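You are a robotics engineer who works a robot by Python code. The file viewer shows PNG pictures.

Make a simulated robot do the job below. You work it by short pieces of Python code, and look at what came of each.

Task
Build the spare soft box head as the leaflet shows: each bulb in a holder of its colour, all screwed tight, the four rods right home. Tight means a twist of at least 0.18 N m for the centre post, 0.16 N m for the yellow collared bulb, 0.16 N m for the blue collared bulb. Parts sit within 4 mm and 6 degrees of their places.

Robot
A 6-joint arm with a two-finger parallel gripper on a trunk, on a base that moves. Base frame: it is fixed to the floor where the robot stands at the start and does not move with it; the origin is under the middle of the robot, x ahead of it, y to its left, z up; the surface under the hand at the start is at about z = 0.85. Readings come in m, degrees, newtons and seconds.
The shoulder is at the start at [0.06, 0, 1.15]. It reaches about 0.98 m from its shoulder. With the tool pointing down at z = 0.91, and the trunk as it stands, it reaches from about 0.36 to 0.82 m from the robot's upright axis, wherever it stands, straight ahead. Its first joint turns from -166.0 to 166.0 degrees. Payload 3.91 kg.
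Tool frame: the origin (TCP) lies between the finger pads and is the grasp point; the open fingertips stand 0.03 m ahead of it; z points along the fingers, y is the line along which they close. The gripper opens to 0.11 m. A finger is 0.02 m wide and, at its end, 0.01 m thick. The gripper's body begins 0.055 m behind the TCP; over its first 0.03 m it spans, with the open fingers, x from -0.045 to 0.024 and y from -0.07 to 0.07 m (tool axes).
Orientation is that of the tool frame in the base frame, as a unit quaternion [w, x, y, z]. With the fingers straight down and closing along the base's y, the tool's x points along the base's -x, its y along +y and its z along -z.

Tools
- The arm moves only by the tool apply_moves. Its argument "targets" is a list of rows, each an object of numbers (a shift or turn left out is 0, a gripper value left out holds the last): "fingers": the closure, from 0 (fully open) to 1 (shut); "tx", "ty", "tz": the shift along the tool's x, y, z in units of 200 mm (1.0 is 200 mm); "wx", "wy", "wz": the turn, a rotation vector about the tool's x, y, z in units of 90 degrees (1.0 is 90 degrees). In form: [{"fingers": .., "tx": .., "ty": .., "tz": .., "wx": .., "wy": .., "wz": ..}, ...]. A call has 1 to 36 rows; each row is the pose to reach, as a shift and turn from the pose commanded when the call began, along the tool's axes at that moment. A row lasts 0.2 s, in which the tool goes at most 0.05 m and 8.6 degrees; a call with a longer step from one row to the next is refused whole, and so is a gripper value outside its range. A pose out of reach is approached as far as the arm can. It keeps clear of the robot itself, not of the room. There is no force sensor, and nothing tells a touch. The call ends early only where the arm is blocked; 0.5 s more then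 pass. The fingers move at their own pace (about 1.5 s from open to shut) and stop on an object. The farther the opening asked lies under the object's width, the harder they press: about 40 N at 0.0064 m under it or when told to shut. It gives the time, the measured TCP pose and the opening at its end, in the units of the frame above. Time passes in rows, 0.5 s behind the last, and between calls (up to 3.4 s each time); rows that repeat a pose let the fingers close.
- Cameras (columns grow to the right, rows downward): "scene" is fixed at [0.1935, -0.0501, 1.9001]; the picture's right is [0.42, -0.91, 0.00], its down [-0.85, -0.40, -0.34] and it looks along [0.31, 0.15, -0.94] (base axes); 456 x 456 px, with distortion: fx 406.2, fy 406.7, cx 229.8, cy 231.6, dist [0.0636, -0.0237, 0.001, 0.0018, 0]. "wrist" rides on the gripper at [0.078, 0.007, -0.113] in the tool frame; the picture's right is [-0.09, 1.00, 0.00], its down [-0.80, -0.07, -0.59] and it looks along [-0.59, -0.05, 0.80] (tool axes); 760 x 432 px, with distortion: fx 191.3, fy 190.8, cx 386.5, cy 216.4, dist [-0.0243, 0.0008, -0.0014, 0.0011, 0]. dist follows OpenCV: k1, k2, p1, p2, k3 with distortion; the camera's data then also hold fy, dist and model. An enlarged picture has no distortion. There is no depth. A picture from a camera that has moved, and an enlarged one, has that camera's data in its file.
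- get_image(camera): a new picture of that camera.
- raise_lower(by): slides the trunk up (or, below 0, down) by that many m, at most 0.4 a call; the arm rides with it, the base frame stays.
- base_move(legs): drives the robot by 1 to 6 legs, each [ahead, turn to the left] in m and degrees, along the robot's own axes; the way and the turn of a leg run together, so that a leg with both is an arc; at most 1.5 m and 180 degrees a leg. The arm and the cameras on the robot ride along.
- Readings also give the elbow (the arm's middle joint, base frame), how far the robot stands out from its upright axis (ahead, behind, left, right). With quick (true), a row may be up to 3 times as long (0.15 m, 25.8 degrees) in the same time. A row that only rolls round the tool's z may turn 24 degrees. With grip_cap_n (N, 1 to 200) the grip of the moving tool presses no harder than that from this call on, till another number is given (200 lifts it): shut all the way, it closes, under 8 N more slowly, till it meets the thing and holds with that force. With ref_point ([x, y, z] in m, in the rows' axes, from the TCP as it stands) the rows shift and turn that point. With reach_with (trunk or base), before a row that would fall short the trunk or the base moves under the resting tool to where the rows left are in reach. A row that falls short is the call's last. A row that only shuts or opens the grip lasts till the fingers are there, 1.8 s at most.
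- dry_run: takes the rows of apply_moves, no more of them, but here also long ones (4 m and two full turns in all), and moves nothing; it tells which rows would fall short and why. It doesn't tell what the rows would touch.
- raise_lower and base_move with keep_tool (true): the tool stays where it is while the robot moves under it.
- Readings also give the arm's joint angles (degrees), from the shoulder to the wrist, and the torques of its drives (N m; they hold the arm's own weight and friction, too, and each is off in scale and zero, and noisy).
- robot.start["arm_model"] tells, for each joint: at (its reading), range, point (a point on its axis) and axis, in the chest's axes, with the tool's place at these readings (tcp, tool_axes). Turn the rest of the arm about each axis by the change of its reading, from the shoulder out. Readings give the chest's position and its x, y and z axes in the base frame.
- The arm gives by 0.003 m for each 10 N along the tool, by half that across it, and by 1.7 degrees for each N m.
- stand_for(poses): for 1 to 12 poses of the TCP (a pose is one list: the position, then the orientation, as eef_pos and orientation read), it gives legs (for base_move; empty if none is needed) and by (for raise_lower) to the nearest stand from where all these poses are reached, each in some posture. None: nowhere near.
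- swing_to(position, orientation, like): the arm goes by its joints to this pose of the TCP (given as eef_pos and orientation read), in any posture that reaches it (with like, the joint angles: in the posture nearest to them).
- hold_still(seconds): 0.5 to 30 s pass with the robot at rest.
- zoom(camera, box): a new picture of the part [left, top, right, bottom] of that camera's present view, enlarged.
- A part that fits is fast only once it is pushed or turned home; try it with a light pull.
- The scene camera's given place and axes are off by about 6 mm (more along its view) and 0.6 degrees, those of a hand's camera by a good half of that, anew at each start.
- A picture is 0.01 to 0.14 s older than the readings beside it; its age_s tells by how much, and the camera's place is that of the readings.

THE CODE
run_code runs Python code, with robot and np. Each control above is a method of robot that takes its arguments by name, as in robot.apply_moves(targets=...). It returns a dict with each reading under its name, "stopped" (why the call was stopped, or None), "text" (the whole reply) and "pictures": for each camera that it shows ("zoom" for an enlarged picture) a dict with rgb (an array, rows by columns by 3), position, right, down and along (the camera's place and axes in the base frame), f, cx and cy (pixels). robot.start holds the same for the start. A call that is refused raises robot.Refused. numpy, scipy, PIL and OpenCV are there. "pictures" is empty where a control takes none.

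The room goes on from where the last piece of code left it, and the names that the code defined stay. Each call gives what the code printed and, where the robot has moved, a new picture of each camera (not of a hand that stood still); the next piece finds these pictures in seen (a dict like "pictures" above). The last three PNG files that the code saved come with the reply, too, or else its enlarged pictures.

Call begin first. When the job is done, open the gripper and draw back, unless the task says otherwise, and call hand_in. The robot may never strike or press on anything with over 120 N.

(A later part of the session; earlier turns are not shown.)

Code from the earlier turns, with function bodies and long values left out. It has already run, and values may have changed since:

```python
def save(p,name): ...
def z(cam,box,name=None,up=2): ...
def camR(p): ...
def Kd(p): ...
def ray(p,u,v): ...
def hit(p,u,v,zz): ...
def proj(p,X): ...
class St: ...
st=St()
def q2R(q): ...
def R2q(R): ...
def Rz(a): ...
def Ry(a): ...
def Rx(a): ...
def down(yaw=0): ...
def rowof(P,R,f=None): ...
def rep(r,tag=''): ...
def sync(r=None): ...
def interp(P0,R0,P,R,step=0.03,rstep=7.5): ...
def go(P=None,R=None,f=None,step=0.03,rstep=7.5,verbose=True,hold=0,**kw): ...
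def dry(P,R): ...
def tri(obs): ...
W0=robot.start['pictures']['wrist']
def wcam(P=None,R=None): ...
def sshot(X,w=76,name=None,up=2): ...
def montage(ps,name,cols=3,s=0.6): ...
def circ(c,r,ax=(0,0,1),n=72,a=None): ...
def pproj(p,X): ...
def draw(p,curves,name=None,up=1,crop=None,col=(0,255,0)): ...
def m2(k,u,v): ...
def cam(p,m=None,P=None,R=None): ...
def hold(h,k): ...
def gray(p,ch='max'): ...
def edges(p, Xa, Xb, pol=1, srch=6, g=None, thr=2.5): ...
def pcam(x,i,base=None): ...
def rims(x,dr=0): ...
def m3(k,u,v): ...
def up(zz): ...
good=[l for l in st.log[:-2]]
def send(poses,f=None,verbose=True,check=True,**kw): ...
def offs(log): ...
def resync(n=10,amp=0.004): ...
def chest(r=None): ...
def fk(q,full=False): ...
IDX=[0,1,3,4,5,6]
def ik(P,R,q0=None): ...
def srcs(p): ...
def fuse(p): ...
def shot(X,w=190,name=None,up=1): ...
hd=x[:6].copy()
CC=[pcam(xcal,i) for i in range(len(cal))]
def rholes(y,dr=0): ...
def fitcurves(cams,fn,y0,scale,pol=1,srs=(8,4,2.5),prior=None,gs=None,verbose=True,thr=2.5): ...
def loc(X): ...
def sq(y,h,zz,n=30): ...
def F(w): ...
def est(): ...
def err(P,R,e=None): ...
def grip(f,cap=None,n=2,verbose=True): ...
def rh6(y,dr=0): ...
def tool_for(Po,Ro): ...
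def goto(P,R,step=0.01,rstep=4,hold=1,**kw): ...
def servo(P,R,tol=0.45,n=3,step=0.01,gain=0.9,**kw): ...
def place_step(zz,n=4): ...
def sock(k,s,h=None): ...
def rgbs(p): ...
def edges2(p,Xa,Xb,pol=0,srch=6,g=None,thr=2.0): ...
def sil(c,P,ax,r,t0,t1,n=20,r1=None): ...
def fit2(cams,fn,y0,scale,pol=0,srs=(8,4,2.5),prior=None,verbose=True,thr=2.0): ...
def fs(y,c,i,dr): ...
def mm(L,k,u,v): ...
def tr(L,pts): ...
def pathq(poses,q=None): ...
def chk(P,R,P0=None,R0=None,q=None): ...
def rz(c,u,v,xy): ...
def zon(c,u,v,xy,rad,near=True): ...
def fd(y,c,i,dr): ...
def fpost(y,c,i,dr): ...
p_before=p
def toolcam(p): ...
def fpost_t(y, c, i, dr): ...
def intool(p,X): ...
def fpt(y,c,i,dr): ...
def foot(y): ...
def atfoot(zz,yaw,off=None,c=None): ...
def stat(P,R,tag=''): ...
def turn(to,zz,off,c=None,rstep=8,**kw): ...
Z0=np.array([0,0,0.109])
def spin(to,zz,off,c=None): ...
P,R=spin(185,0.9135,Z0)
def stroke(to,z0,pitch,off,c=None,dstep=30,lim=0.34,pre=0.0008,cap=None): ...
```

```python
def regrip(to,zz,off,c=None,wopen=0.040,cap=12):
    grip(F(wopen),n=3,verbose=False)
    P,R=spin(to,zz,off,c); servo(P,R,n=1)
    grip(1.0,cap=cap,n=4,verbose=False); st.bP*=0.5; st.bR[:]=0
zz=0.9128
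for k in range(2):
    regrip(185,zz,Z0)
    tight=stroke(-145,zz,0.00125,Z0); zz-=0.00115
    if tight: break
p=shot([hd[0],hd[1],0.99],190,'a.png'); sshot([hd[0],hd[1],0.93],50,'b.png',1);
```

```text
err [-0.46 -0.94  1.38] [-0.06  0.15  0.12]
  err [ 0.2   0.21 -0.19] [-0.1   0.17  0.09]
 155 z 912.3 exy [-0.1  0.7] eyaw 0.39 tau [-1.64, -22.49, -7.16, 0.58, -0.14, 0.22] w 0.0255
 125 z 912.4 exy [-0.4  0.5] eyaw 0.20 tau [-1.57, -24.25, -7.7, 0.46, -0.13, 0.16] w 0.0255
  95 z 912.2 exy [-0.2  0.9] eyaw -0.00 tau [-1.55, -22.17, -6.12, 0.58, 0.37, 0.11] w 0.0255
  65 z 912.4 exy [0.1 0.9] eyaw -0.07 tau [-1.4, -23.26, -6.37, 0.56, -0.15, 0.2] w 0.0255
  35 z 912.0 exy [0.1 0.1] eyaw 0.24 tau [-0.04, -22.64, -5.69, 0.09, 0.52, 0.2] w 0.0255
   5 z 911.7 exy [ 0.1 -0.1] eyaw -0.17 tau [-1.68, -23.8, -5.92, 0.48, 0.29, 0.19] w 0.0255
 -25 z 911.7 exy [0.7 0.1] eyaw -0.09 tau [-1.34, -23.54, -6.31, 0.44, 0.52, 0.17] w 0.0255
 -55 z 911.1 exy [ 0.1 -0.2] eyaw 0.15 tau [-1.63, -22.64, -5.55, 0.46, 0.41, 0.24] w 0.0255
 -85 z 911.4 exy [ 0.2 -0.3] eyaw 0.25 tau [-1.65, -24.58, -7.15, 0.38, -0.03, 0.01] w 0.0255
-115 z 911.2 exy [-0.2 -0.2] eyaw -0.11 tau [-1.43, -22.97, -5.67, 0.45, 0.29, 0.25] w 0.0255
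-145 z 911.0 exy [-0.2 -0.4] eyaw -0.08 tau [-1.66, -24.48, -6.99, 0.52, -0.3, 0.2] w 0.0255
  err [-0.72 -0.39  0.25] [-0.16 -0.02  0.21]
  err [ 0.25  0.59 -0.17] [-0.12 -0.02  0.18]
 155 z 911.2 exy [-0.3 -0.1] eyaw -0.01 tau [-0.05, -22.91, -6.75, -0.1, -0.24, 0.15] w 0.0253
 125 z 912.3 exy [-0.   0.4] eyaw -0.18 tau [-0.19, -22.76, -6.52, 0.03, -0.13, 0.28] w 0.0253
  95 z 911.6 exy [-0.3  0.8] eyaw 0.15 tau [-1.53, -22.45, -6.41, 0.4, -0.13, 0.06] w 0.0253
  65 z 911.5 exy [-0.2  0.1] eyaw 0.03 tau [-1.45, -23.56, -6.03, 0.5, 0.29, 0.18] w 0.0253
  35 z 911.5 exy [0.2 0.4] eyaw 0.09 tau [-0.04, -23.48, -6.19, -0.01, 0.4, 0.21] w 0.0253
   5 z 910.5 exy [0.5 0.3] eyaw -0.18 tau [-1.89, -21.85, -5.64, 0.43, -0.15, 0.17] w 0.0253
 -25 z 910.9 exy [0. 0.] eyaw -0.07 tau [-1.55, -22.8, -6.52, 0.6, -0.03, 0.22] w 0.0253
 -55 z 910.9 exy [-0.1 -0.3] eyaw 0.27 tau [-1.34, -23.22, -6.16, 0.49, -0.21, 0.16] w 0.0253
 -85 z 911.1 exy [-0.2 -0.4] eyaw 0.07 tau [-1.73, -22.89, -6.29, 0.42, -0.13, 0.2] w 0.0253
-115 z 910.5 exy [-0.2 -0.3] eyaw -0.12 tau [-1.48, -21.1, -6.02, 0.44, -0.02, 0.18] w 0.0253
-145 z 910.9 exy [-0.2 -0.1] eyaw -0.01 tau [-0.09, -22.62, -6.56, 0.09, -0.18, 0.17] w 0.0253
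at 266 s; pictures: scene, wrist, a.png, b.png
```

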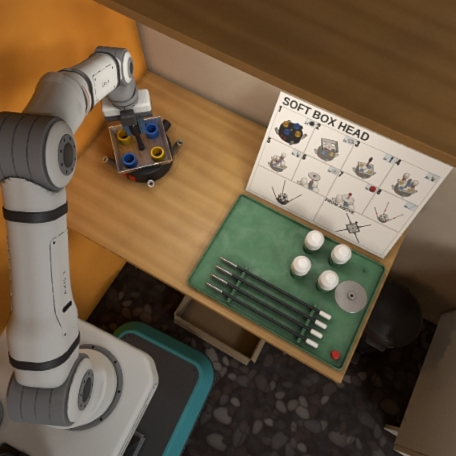

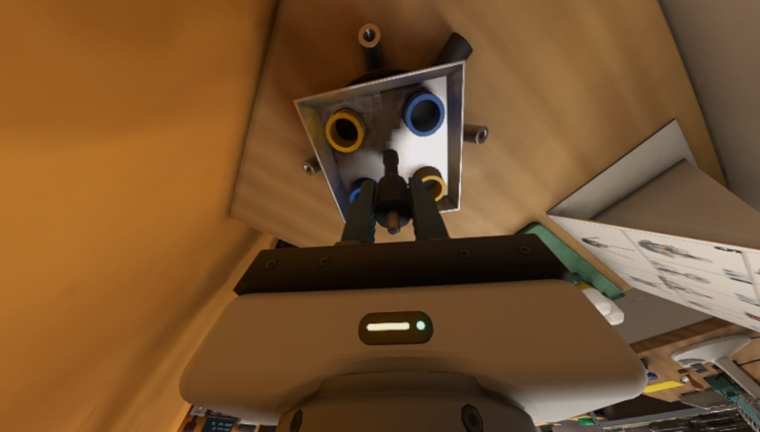

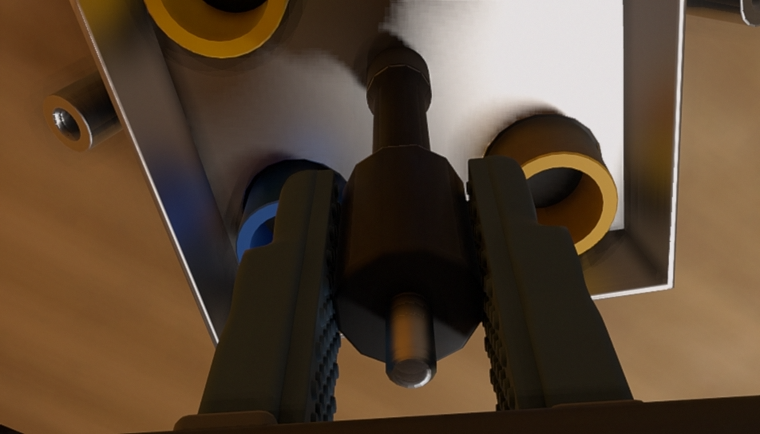

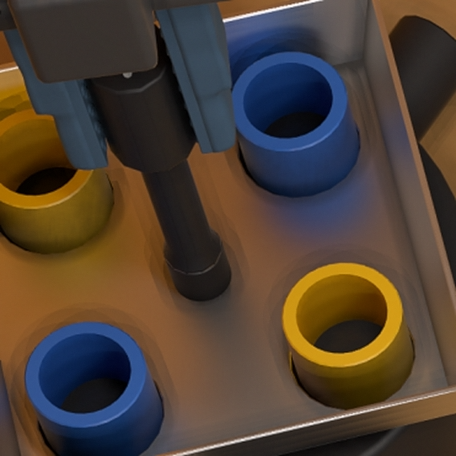

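```python
zz=0.9108
regrip(185,zz,Z0)
tight=stroke(-145,zz,0.00125,Z0,dstep=20)
p=shot([hd[0],hd[1],0.99],190,'a.png'); sshot([hd[0],hd[1],0.93],50,'b.png',1);
```

```text
err [-0.05  1.23 -1.43] [-0.04 -0.    0.16]
  err [ 0.61 -0.47  0.65] [-0.05  0.01  0.11]
 165 z 911.6 exy [0.3 0.1] eyaw 0.04 tau [0.55, -22.77, -5.39, -0.03, 0.31, 0.24] w 0.0253
 145 z 911.3 exy [ 0.6 -0.1] eyaw 0.19 tau [-1.6, -23.28, -6.04, 0.36, 0.55, 0.12] w 0.0253
 125 z 912.0 exy [ 0.1 -0.2] eyaw 0.22 tau [-0.98, -23.85, -5.98, 0.33, 0.36, 0.13] w 0.0253
 105 z 910.9 exy [ 0.3 -0.2] eyaw 0.15 tau [-0.87, -24.12, -6.0, 0.35, 0.4, 0.21] w 0.0253
  85 z 910.8 exy [-0.2 -1. ] eyaw 0.17 tau [0.76, -22.45, -5.12, -0.06, 0.28, 0.15] w 0.0253
  65 z 910.7 exy [-0.7  0. ] eyaw 0.24 tau [-1.06, -22.04, -5.72, 0.23, 0.47, 0.19] w 0.0253
  45 z 910.5 exy [-0.8 -0.2] eyaw 0.41 tau [0.46, -22.65, -5.31, 0.11, 0.3, 0.28] w 0.0253
  25 z 910.4 exy [-0.7 -0.2] eyaw 0.35 tau [0.42, -21.31, -5.36, 0.22, 0.31, 0.21] w 0.0254
   5 z 909.8 exy [-0.9  0.3] eyaw 0.49 tau [0.09, -23.93, -8.06, -0.01, -0.36, 0.27] w 0.0255
 -15 z 910.0 exy [-0.2 -0.4] eyaw 0.33 tau [0.41, -24.25, -6.42, 0.01, 0.25, 0.33] w 0.0255
 -35 z 909.8 exy [-1.3  0.9] eyaw 0.65 tau [1.85, -23.69, -7.36, -0.27, 0.08, 0.27] w 0.0257
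 -55 z 910.2 exy [-0.8  0.8] eyaw 0.57 tau [2.85, -23.82, -6.08, -0.38, 0.25, 0.38] w 0.0253
at 287 s; pictures: scene, wrist, a.png, b.png
```

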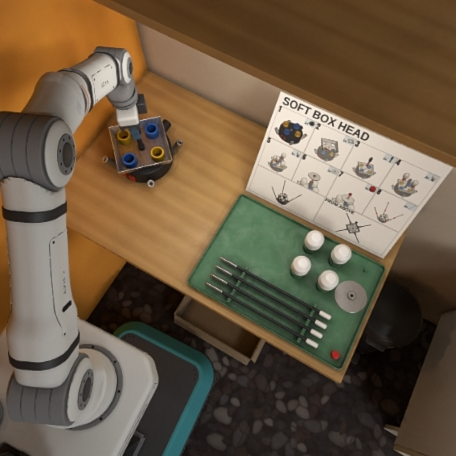

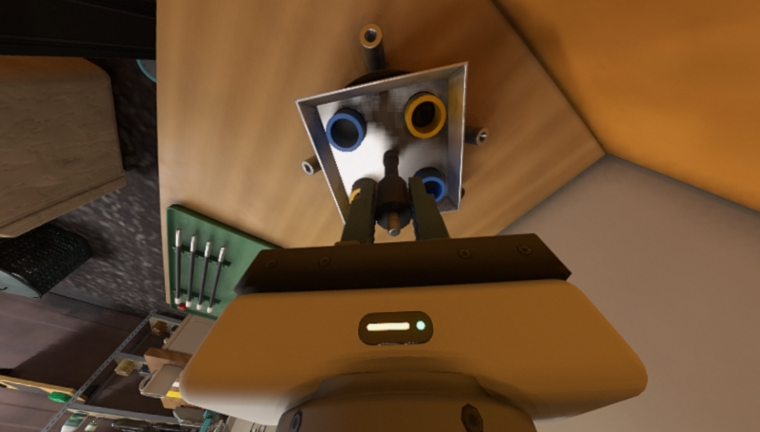

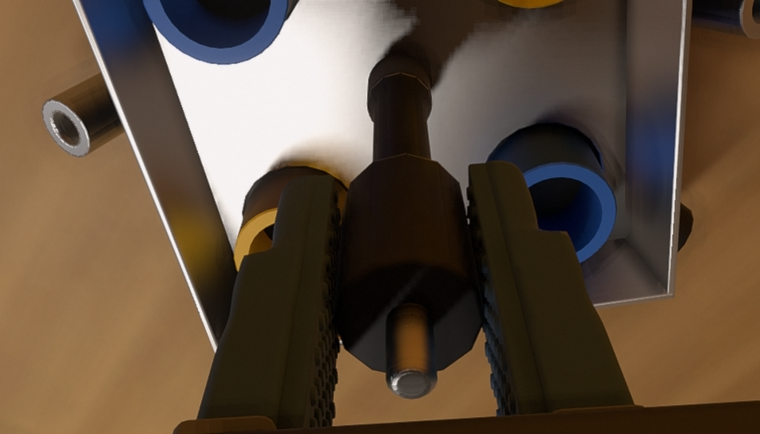

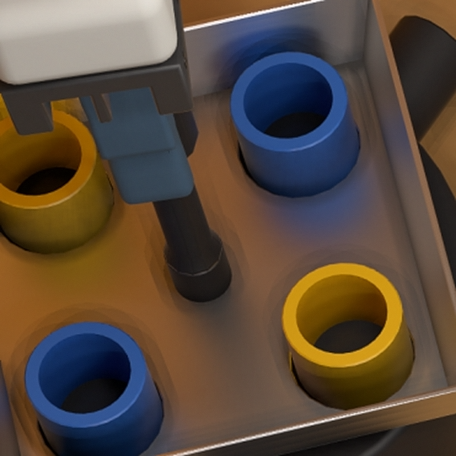

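```python
def tq(n=8):
    T=[]
    for k in range(n):
        r=robot.hold_still(seconds=0.5); T.append(r['joint torques']); st.last=r
    T=np.array(T); print('tau7',T[:,6],'mean %.3f'%T[:,6].mean(),'others',np.round(T.mean(0)[IDX[:-1]],2)); return T[:,6].mean()
tq()
def headfit(w=260,zz=0.94,name=None,ks=range(4)):
    p=shot([hd[0],hd[1],zz],w)
    y=fit2([p],lambda y,c,i,dr:[rims(np.r_[y[:2],hd[2],y[2],hd[4:]],dr)[k] for k in ks],[hd[0],hd[1],hd[3]],[.001,.001,1],pol=1,srs=(6,3))
    if name: draw(p,rims(hd),name)
    return y
headfit(name='a.png');
t0=[l[2]['joint torques'][6] for l in good]; print('free tau7',np.mean(t0),np.std(t0))
```

```text
tau7 [0.31 0.28 0.28 0.26 0.22 0.24 0.25 0.19] mean 0.254 others [  2.52 -23.82  -6.31  -0.53   0.31]
fit [ 0.6514  0.4245 -4.1002] rms 0.10 n 132
free tau7 0.14291666666666666 0.03780202449017189
at 291 s; pictures: scene, wrist, a.png
```

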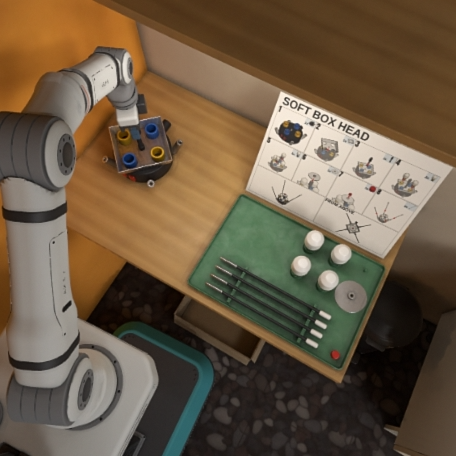

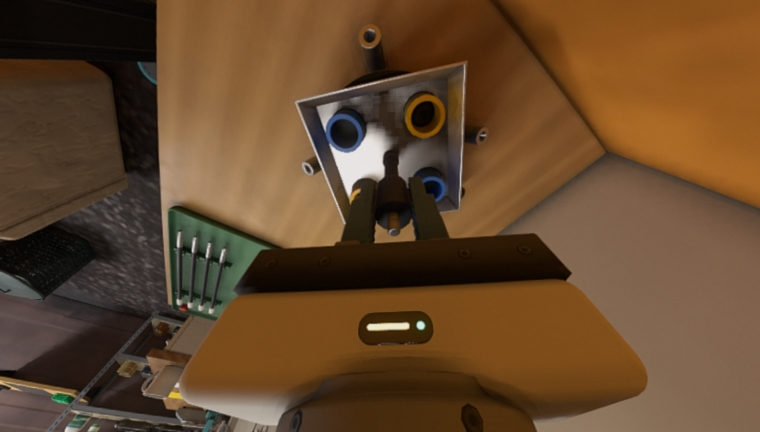

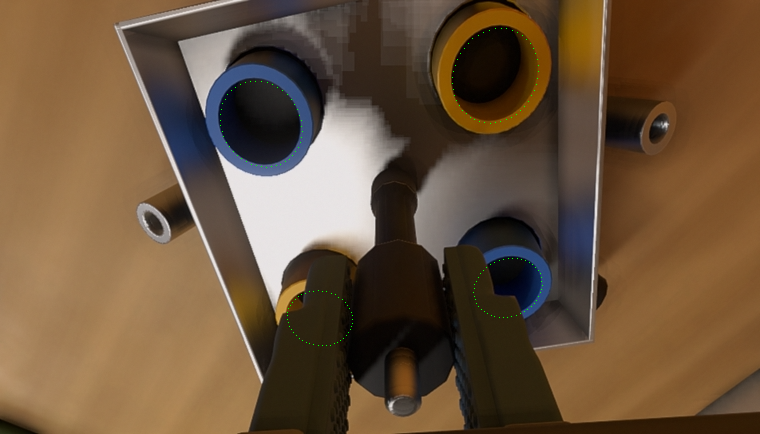

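```python
grip(1.0,cap=22,n=3,verbose=False)
st.bP+=np.array([-0.0003,-0.0005,0])
ims=[]
for k in range(6):
    P,R=turn(st.yaw-8,0.9095,Z0); e,w=err(P,R); t=st.last['joint torques']
    print(st.yaw,np.round(e,1),'eyaw %.2f'%w[2],[t[i] for i in IDX],st.last['grip_width'])
    q=shot(st.P+st.R[:,2]*0.03,127); ims.append(np.clip(np.array(q['rgb'])[:,200:560].astype(float)*2.2,0,255))
    if t[6]>0.50: break
montage(ims,'a.png',3,1); headfit();
```

```text
-63 [-1.   0.9  0.4] eyaw 0.59 [2.55, -24.47, -7.0, -0.39, 0.36, 0.42] 0.0252
-71 [-0.7  0.8  0.6] eyaw 0.68 [2.67, -24.28, -7.16, -0.26, -0.11, 0.37] 0.0252
-79 [-1.   0.7  0.6] eyaw 0.76 [2.47, -23.76, -6.46, -0.32, 0.39, 0.54] 0.0252
fit [ 0.6512  0.4242 -4.1104] rms 0.17 n 149
at 293 s; pictures: scene, wrist, a.png
```

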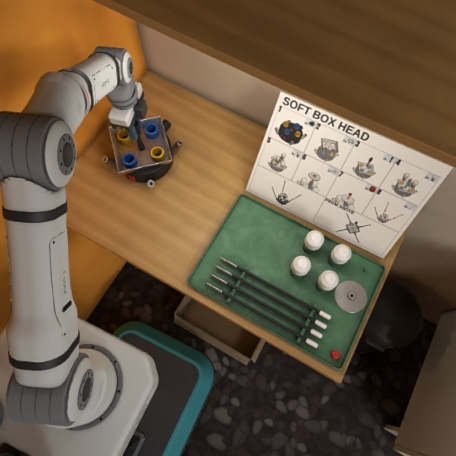

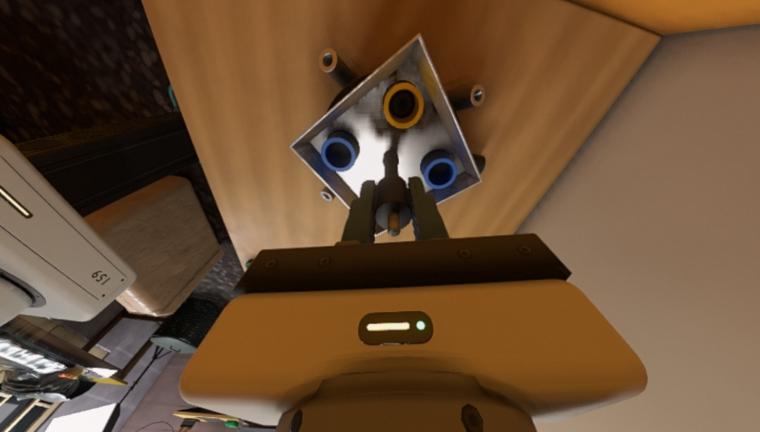

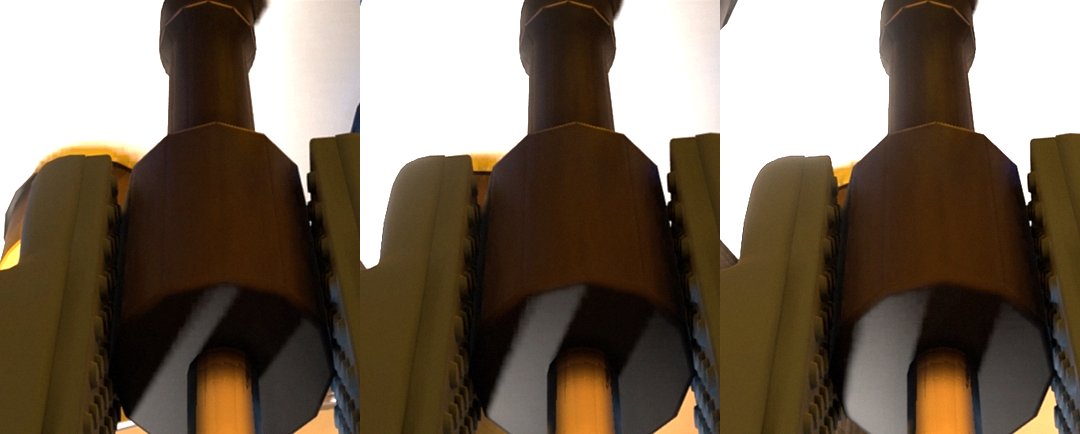

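```python
P,R=turn(st.yaw-3,0.9095,Z0); e,w=err(P,R); print(np.round(e,1),w,st.last['joint torques'])
grip(F(0.045),n=3)
go(st.P+[0,0,0.075],step=0.015,hold=2)
st.bP[:]=0
ys_=[headfit(ks=(0,1,2))]
go(st.P+[0,0,0.0],down(0),rstep=8,hold=2,f=F(0.07)); ys_.append(headfit(name='a.png',ks=(1,2,3)))
```

```text
[-0.7  0.7  0.3] [-0.2238 -0.1171  0.8183] [1.46, -23.79, 0.18, -6.2, 0.08, 0.39, 0.53]
 t=295.6 P [0.6498 0.4244 1.0198] dP mm [-3.1  0.3  0.9] dR [-0.15 -0.17  0.11] w 0.0449 
   q [-20.5, 43.5, 0.0, 83.1, -0.2, 53.4, 101.9] tau [0.38, -24.56, 0.19, -7.49, 0.04, -0.11, 0.14] 
 t=297.2 P [0.6514 0.4246 1.0947] dP mm [-1.5  0.5  0.8] dR [-0.16 -0.01  0.11] w 0.0449 
   q [-20.5, 38.2, 0.0, 79.9, -0.2, 61.8, 101.8] tau [0.14, -23.4, 0.41, -8.19, 0.01, -0.08, 0.18] 
fit [ 0.6526  0.4241 -4.0963] rms 0.09 n 144
 t=299.9 P [0.6505 0.4249 1.0946] dP mm [-2.4  0.8  0.7] dR [ 0.   -0.11  0.34] w 0.07 
   q [-20.5, 38.2, 0.0, 80.0, 0.0, 61.7, 19.5] tau [0.28, -24.15, 0.42, -7.7, -0.03, -0.18, 0.18] 
fit [ 0.6521  0.4234 -4.1695] rms 0.06 n 144
at 300 s; pictures: scene, wrist, a.png
```

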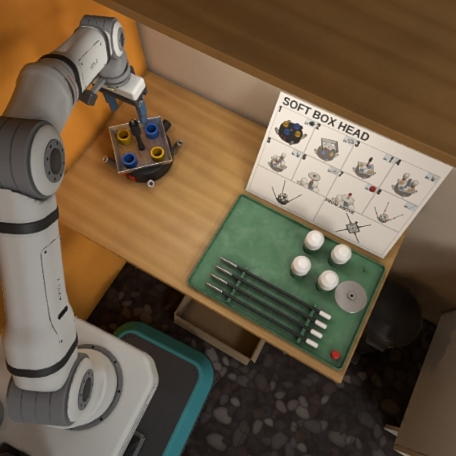

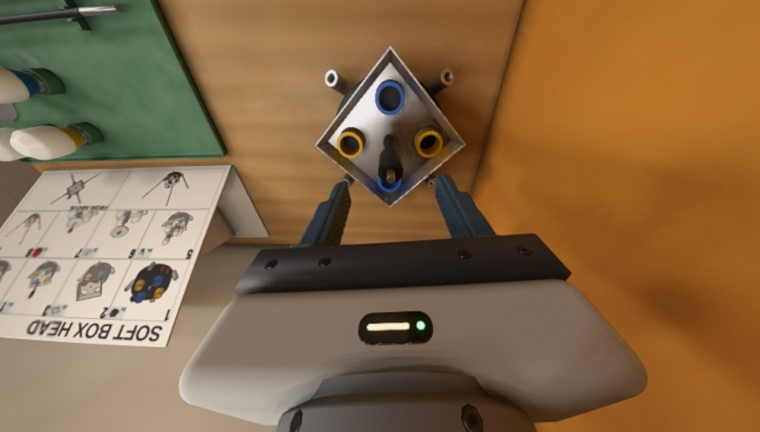

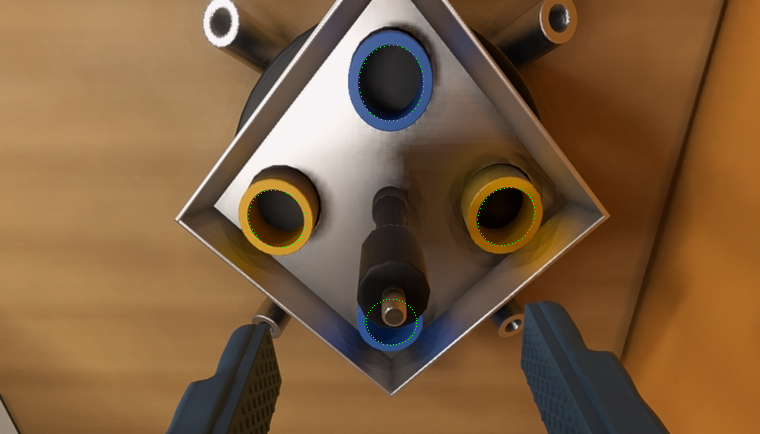

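```python
def hitx(c,u,v,xx):
    o,r=ray(c,u,v); return np.round((o+r*(xx-o[0])/r[0])*1000,1)
tc=toolcam(p_before)
print('finger w=39.6:',[hitx(tc,u,v,0.010) for u,v in [(292,175),(247,181),(229,246),(198,254),(176,325),(140,417),(243,420),(500,159),(548,159),(570,222),(606,227),(633,295),(684,397)]])
wt=cam(dict(W0),P=np.zeros(3),R=np.eye(3))
for xx in (0.02,0.03,0.04): print(xx,[hitx(wt,u,v,xx) for u,v in [(180,385),(647,380),(235,289),(570,272)]])
# wall: table/wall junction
w=robot.get_image(camera='wrist')['pictures']['wrist']; w=dict(w); w['cP'],w['cR']=st.est; wc=cam(w)
print([hit(wc,u,v,0.849) for u,v in [(524,2),(497,100),(478,172)]])
print([hit(CC[12],u,v,0.849) for u,v in [((446)/0.6,2/0.6),((421)/0.6,(460-260)/0.6)]])
sshot(st.P+[0,0,0.09],110,'a.png');
p=shot([0.66,0.6,0.85],200,'b.png')
```

```text
finger w=39.6: [array([ 10. , -20.8,  29.2]), array([ 10. , -29.7,  28.1]), array([ 10. , -29.4,   3.2]), array([ 10. , -34.5,   1.3]), array([ 10. , -34. , -18.8]), array([ 10. , -34.5, -38.4]), array([ 10. , -20.7, -40.2]), array([10. , 20.7, 28.9]), array([10. , 29.7, 27.3]), array([10. , 29.1,  2.7]), array([10. , 34.5,  0.2]), array([ 10. ,  33.7, -19.3]), array([ 10. ,  34.1, -41. ])]
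0.02 [array([ 20. , -54.7, -98.6]), array([ 20. ,  53.7, -99.6]), array([ 20. , -57.6, -71.2]), array([ 20. ,  57.5, -71.2])]
0.03 [array([  30. ,  -44.6, -100.5]), array([  30. ,   44.5, -101.3]), array([ 30., -47., -78.]), array([ 30. ,  47.7, -78. ])]
0.04 [array([  40. ,  -34.5, -102.5]), array([  40. ,   35.4, -103.1]), array([ 40. , -36.3, -84.8]), array([ 40. ,  37.9, -84.8])]
[array([0.5094, 0.6076, 0.849 ]), array([0.6197, 0.5996, 0.849 ]), array([0.7432, 0.5935, 0.849 ])]
[array([0.5668, 0.6038, 0.849 ]), array([0.7286, 0.6   , 0.849 ])]
at 300 s; pictures: a.png, b.png
```

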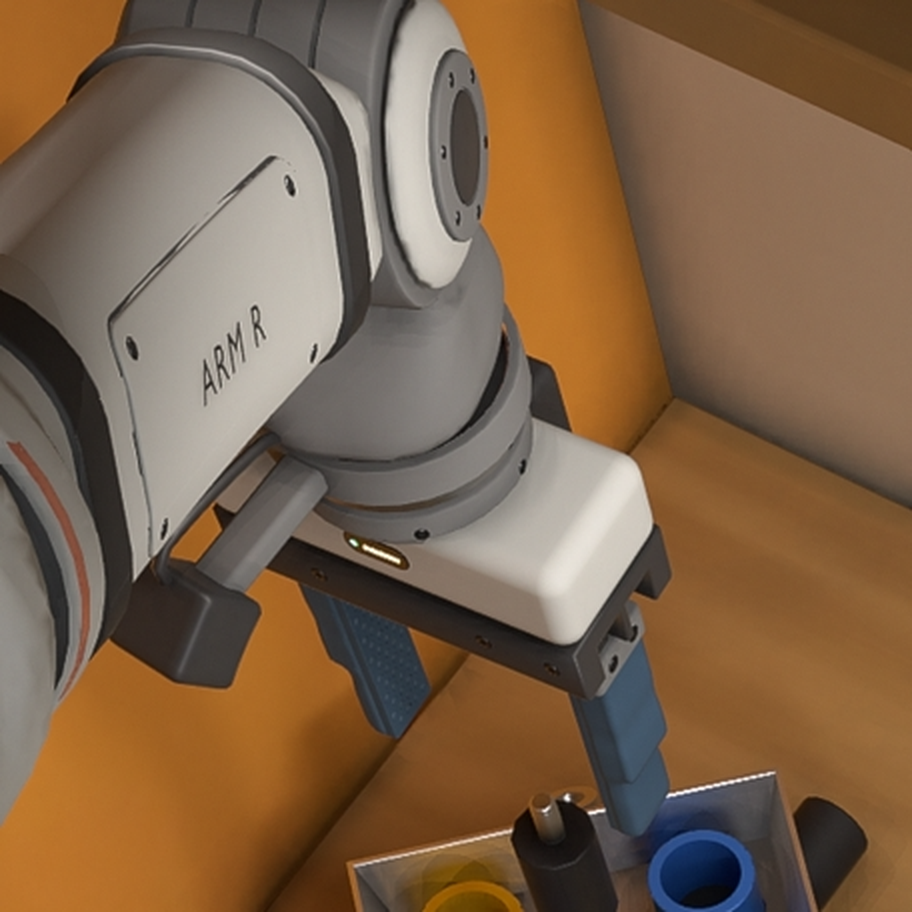

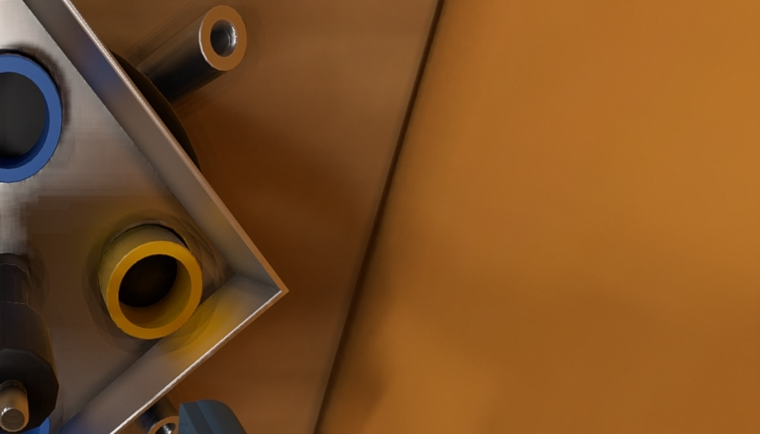

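```python
wv=[]
go([0.62,0.42,1.12],st.R,verbose=False)
for P,R in [([0.55,0.47,1.10],Ry(-35)@down(0)),([0.66,0.22,1.10],Rz(50)@Ry(-35)@down(0))]:
    chk(P,R); go(P,R,rstep=5,hold=3)
    wv.append(shot([0.93,0.585,0.93],190))
montage(wv,'a.png',2,1)
```

```text
min [-36.  19.  93. -57.  23.  25.   0.] max [-23.  29. 118.  -3.  52.  85.   0.] end [-36.  19. 118. -57.  23.  85.   0.]
 t=302.9 P [0.5492 0.4721 1.1   ] dP mm [-0.8  2.1  0. ] dR [-0.07 -0.02  0.22] w 0.07 
   q [-35.8, 19.5, 0.0, 117.8, -57.4, 23.1, 85.0] tau [0.51, -16.4, 0.34, -7.34, -0.21, -0.06, 0.12] 
min [-31.  18. 103. -56.   7. -96.   0.] max [  9.  28. 121.  55.  40.  76.   0.] end [  9.  28. 103.  49.  40. -96.   0.]
 t=306.2 P [0.6616 0.2191 1.0966] dP mm [ 1.6 -0.9 -3.4] dR [-0.03  0.04  0.02] w 0.07 
   q [8.6, 28.7, 0.0, 102.9, 49.6, 40.4, -96.0] tau [0.0, -20.69, 0.22, -7.23, 0.48, -0.17, 0.17]
at 306 s; pictures: scene, wrist, a.png
```

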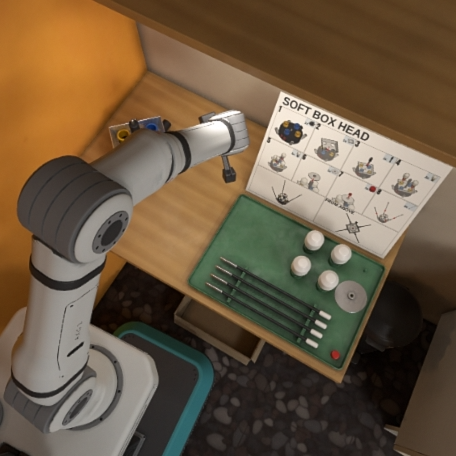

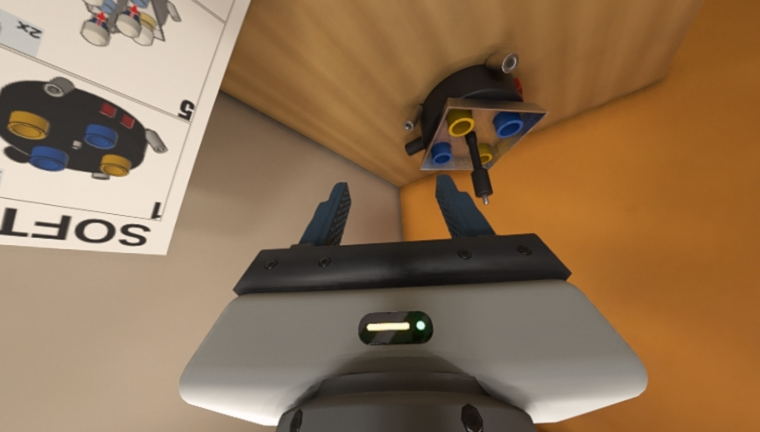

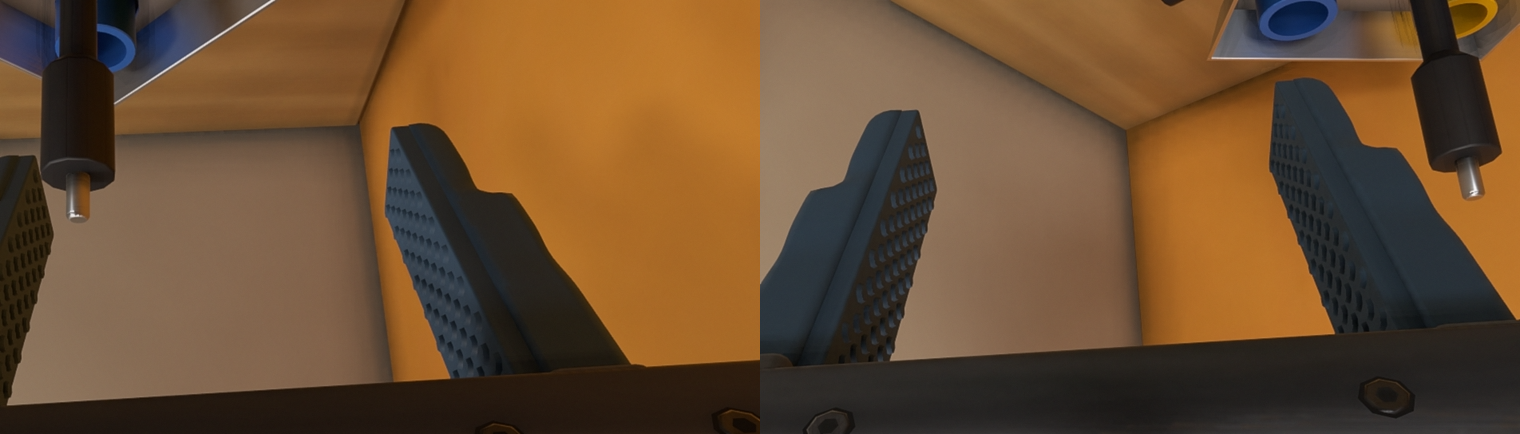

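```python
def vline(obs):
    A=[];b=[]
    for c,u,v in obs:
        o,r=ray(c,u,v); n=np.array([-r[1],r[0]]);n/=np.linalg.norm(n);A.append(n);b.append(n@o[:2])
    x=np.linalg.lstsq(np.array(A),np.array(b),rcond=None)[0]; return x,np.array(A)@x-b
cw=vline([(wv[0],360,130),(wv[0],393,378),(wv[1],1127-760,135),(wv[1],1143-760,343)]); print(cw)
nw=np.array([np.sin(np.radians(4.1)),np.cos(np.radians(4.1))]); print('wall dist',nw@(cw[0]-hd[:2]))
print([ (X,nw@(X[:2]-hd[:2])) for X in [hit(wv[0],408,0,0.849),hit(wv[0],358,124,0.849),hit(wv[1],1127-760,129,0.849),hit(wv[1],1290-760,63,0.849),hit(p,441,0,0.849),hit(p,316,433,0.849)]])
print('post tip',tri([(wv[0],78,217),(wv[1],1473-760,196)]))
chk([0.55,0.15,1.08],down(40)); go([0.55,0.15,1.08],down(40),rstep=5,verbose=False)
ro=[]
for P,R,X in [([0.45,0.09,1.02],down(0),[0.43,0.085,0.87]),([0.44,0.06,1.02],down(-80),[0.43,0.085,0.87]),([0.43,-0.2,1.03],down(-60),[0.40,-0.2,0.87]),([0.42,-0.23,1.03],down(20),[0.40,-0.22,0.87])]:
    go(P,R,rstep=8,hold=3,verbose=False); ro.append(shot(X,260))
montage(ro,'a.png',2,1)
```

```text
(array([0.9402, 0.5796]), array([ 0.    , -0.    , -0.0001,  0.0001]))
wall dist 0.17579052633439404
[(array([0.8006, 0.5886, 0.849 ]), np.float64(0.17474633627741107)), (array([0.9389, 0.5784, 0.849 ]), np.float64(0.17451620333817142)), (array([0.9374, 0.5768, 0.849 ]), np.float64(0.1728118570688611)), (array([0.7917, 0.5886, 0.849 ]), np.float64(0.17409434976224195)), (array([0.5779, 0.6025, 0.849 ]), np.float64(0.17266063542300222)), (array([0.7675, 0.5895, 0.849 ]), np.float64(0.1732637895030155))]
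post tip (array([0.6529, 0.4243, 1.0406]), array([0., 0.]))
min [  7.  23. 105.  -0.  40. -85.   0.] max [  8.  26. 109.  38.  48. -47.   0.] end [  7.  23. 109.  -0.  48. -47.   0.]
at 318 s; pictures: scene, wrist, a.png
```

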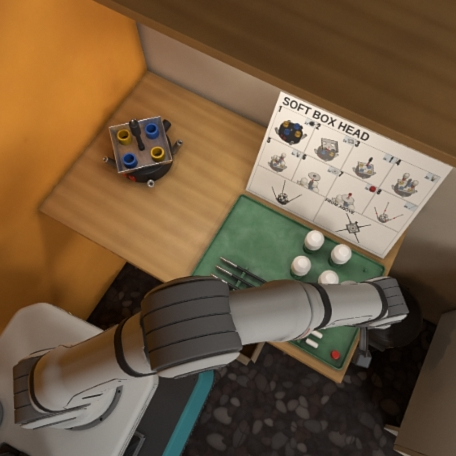

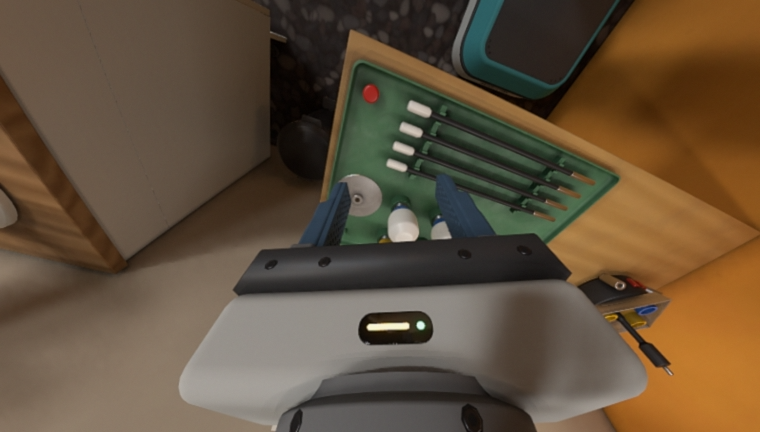

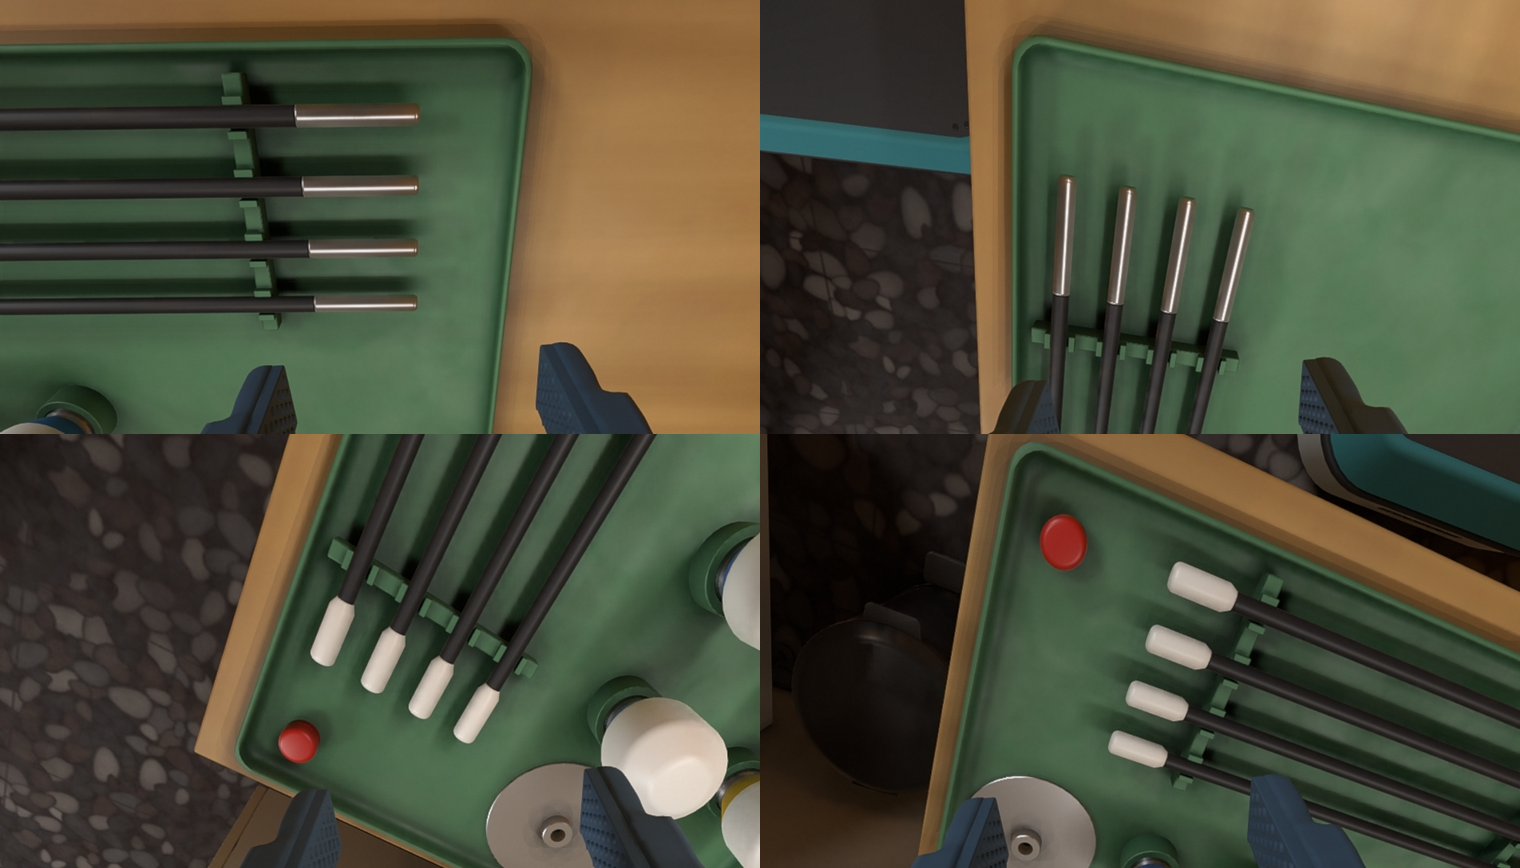

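```python
tips=[tr(ro,[a,b])[0] for a,b in [((420,113),(1068,177)),((419,184),(1129,187)),((418,247),(1187,199)),((417,302),(1246,210))]]
fer=[tr(ro,[a,b])[0] for a,b in [((296,115),(1062,295)),((303,186),(1115,305)),((309,249),(1168,313)),((314,303),(1221,321))]]
ends=[tr(ro,[None,None,a,b])[0] for a,b in [((321,663),(1170,574)),((371,690),(1147,637)),((419,715),(1127,692)),((463,740),(1110,742))]]
sle=[tr(ro,[None,None,a,b])[0] for a,b in [((345,601),(1236,600)),((398,631),(1211,659)),((447,660),(1188,711)),((494,687),(1167,758))]]
for t,f_,e,s_ in zip(tips,fer,ends,sle):
    d=(t-e)/np.linalg.norm(t-e); print(t,e,'L %.4f'%np.linalg.norm(t-e),'ferrule %.4f'%((t-f_)@d),'sleeve %.4f'%((s_-e)@d),'yaw %.2f'%np.degrees(np.arctan2(d[1],d[0])))
print('cap',tr(ro,[None,None,(298,744),(1064,542)]))
def dia(c,a,b,zz): return np.linalg.norm(hit(c,*a,zz)-hit(c,*b,zz))
print('ferrule dia',dia(ro[1],(1116-760+0,240),(1131-760,241),0.867),'rod',dia(ro[2],(375,517-434),(391,524-434),0.867),'sleeve',dia(ro[2],(320,627-434),(344,637-434),0.867),'cap',dia(ro[3],(1040-760,108),(1087-760,108),0.862))
```

```text
[0.3916 0.0975 0.8703] [ 0.3698 -0.2223  0.8697] L 0.3205 ferrule 0.0500 sleeve 0.0306 yaw 86.08
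[0.4174 0.0957 0.8687] [ 0.396  -0.2242  0.8694] L 0.3206 ferrule 0.0498 sleeve 0.0310 yaw 86.16
[0.4426 0.0938 0.8719] [ 0.4224 -0.226   0.868 ] L 0.3204 ferrule 0.0497 sleeve 0.0309 yaw 86.39
[0.4686 0.0917 0.8706] [ 0.448  -0.2275  0.87  ] L 0.3199 ferrule 0.0505 sleeve 0.0307 yaw 86.32
cap (array([ 0.3708, -0.269 ,  0.8639]), array([0.3, 0.3]))
ferrule dia 0.006802879031290002 rod 0.0069816671192517435 sleeve 0.011511394167989889 cap 0.02014220559058233
at 318 s; pictures: none, as the robot has not moved
```

```python
go([0.45,-0.15,1.10],down(0),verbose=False)
go([0.60,0.36,1.11],down(0),verbose=False,f=F(0.045))
go([hd[0],hd[1],1.09],down(0),step=0.015,verbose=False)
st.yaw=0
P,R=atfoot(0.911,0,Z0); servo(P,R,n=2,step=0.008)
grip(1.0,cap=30,n=4)
for dz in [0.002,0.004,0.006]:
    P,R=atfoot(0.911+dz,0,Z0); goto(P,R,step=0.002,verbose=False); e,w,t=stat(P,R,'%.3f'%dz)
    if t[1]<-38: break
headfit(ks=(1,2,3),name='a.png');
```

```text
err [-1.09 -0.15 -0.69] [-0.29  0.01 -0.12]
  err [-0.23  0.69  0.92] [0.18 0.24 0.46]
  err [-0.11  0.36 -1.41] [-0.16 -0.25 -0.26]
 t=330.1 P [0.6512 0.4241 1.0196] dP mm [-2.3  0.6 -0.2] dR [-0.21 -0.    0.07] w 0.0248 
   q [-20.5, 43.5, 0.0, 83.0, -0.3, 53.4, 20.2] tau [0.07, -24.27, 0.39, -7.51, -0.02, -0.2, 0.18] 
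0.002 err [-0.7  0.4 -3.1] [-0.18 -0.21 -0.21] tau [0.3, -28.51, -9.43, -0.03, -0.29, 0.16] q7 20.3 w 0.0248
0.004 err [-0.6  0.4 -5.1] [-0.18 -0.15 -0.21] tau [0.27, -32.35, -12.16, -0.01, -0.31, 0.06] q7 20.3 w 0.0248
0.006 err [-0.5  0.4 -6.4] [-0.21 -0.08 -0.16] tau [0.42, -33.86, -12.42, 0.09, -0.22, 0.1] q7 20.2 w 0.0248
fit [ 0.6519  0.4242 -4.0122] rms 0.19 n 136
at 332 s; pictures: scene, wrist, a.png
```

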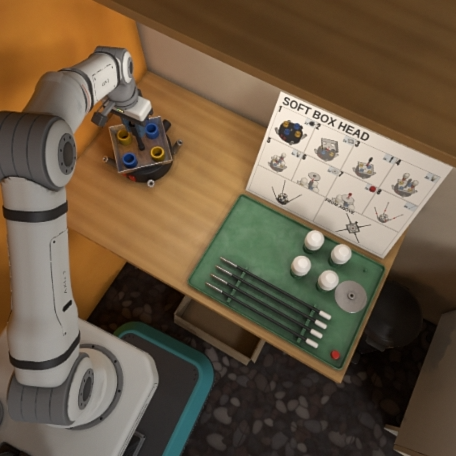

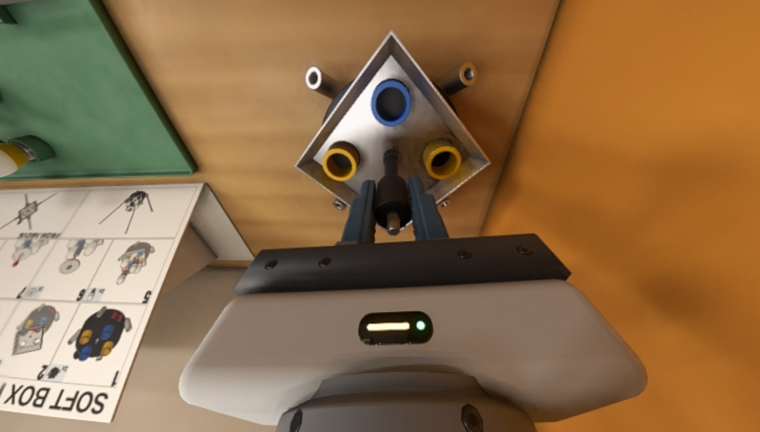

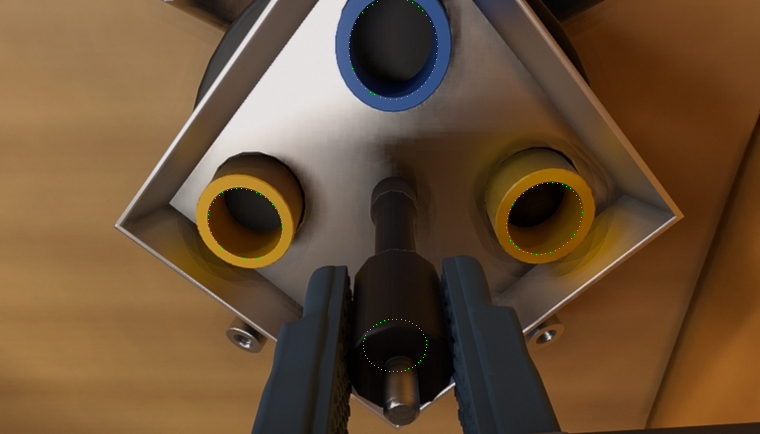

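```python
for dz in [0.008,0.010,0.012]:
    P,R=atfoot(0.911+dz,0,Z0); goto(P,R,step=0.002,verbose=False); e,w,t=stat(P,R,'%.3f'%dz)
    if t[1]<-39: break
p=shot([hd[0],hd[1],0.94],260)
y=fit2([p],lambda y,c,i,dr:[rims(np.r_[y[:4],hd[4:]],dr)[k] for k in (1,2,3)],hd[:4]+[0,0,0.003,0],[.001,.001,.001,1],pol=1,srs=(10,6,3))
draw(p,rims(hd),'a.png'); sshot([hd[0],hd[1],0.9],90,'b.png',1);
```

```text
0.008 err [ 0.2  0.2 -6.9] [-0.28 -0.04 -0.22] tau [0.03, -35.34, -12.8, -0.04, -0.15, 0.22] q7 20.2 w 0.0248
0.010 err [ 0.7  0.7 -7. ] [-0.23 -0.02 -0.18] tau [-0.02, -35.29, -12.74, 0.01, -0.22, 0.2] q7 20.2 w 0.0248
0.012 err [-2.  -0.  -0.2] [-0.07 -0.26 -0.16] tau [0.12, -34.34, -12.79, -0.03, -0.21, 0.11] q7 20.1 w 0.0248
fit [ 0.6504  0.4239  0.9482 -3.986 ] rms 0.06 n 141
at 335 s; pictures: scene, wrist, a.png, b.png
```

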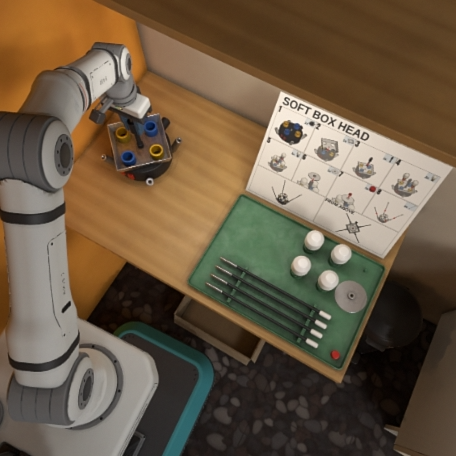

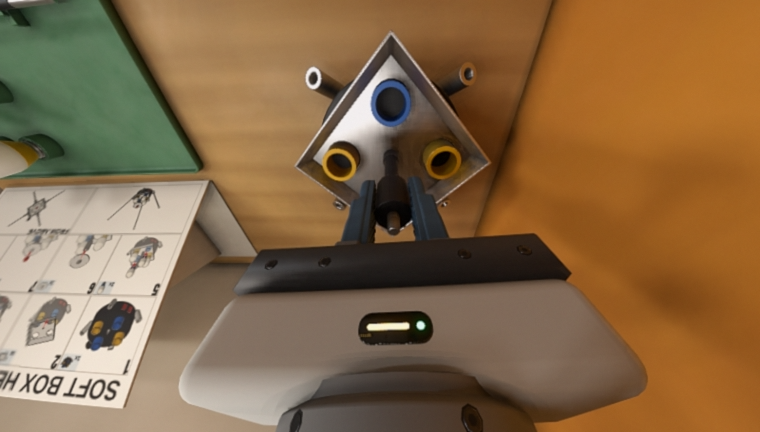

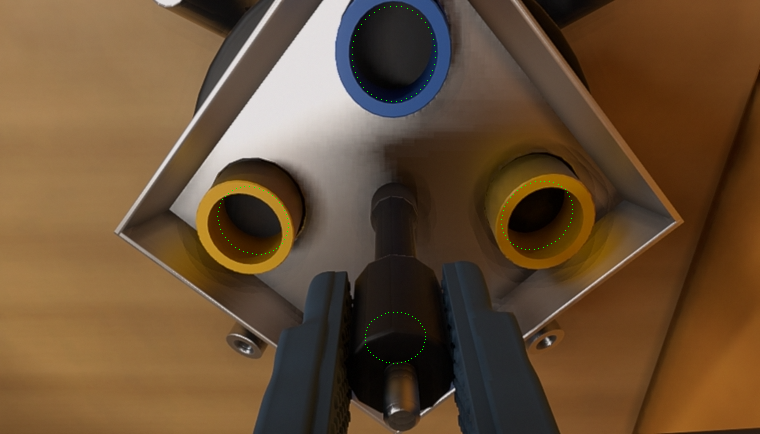

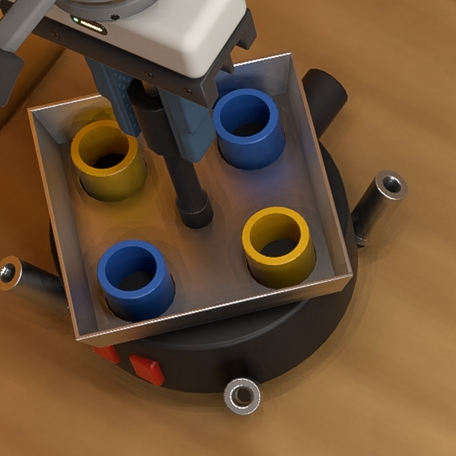

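```python
H_orig=hd.copy()
cn=hd[:2]-0.036*nw
P,R=atfoot(0.918,0,Z0,cn); goto(P,R,step=0.004,verbose=False); stat(P,R,'moved')
for zz in [0.914,0.912,0.910,0.908,0.906,0.904,0.902]:
    P,R=atfoot(zz,0,Z0,cn); goto(P,R,step=0.001,verbose=False); e,w,t=stat(P,R,'%.3f'%zz)
    if t[1]>-27.5: break
p=shot([cn[0],cn[1],0.94],260)
y=fit2([p],lambda y,c,i,dr:[rims(np.r_[y[:4],hd[4:]],dr)[k] for k in (1,2,3)],np.r_[cn,hd[2:4]],[.001,.001,.001,1],pol=1,srs=(10,6,3))
```

```text
moved err [-0.9 -1.7  0.7] [-0.1  -0.33 -0.18] tau [-0.24, -33.65, -13.0, 0.1, -0.07, 0.13] q7 16.9 w 0.0248
0.914 err [-1.7 -0.4  0.8] [-0.09 -0.26 -0.17] tau [0.1, -33.72, -13.17, 0.04, -0.12, 0.11] q7 16.9 w 0.0248
0.912 err [-1.5 -0.6 -0.4] [-0.03 -0.27 -0.21] tau [1.01, -34.42, -12.46, -0.03, -0.03, 0.12] q7 17.0 w 0.0248
0.910 err [-1.7 -0.3  0.2] [-0.1  -0.22 -0.18] tau [0.53, -33.3, -12.94, 0.04, -0.15, 0.2] q7 17.0 w 0.0248
0.908 err [-1.6 -0.2  2.3] [-0.11 -0.22 -0.23] tau [0.58, -32.59, -11.84, -0.22, -0.35, 0.17] q7 17.1 w 0.0248
0.906 err [-1.1 -0.1  4.3] [-0.1  -0.26 -0.23] tau [0.78, -28.12, -8.8, -0.12, -0.21, 0.12] q7 17.1 w 0.0248
0.904 err [-1.2 -0.1  5.9] [-0.1  -0.23 -0.18] tau [0.93, -23.95, -5.97, -0.06, 0.14, 0.15] q7 17.0 w 0.0248
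fit [ 0.6485  0.3878  0.9353 -3.9593] rms 0.05 n 130
at 342 s; pictures: scene, wrist, 680_zoom.png, 683_zoom.png, 684_zoom.png
```

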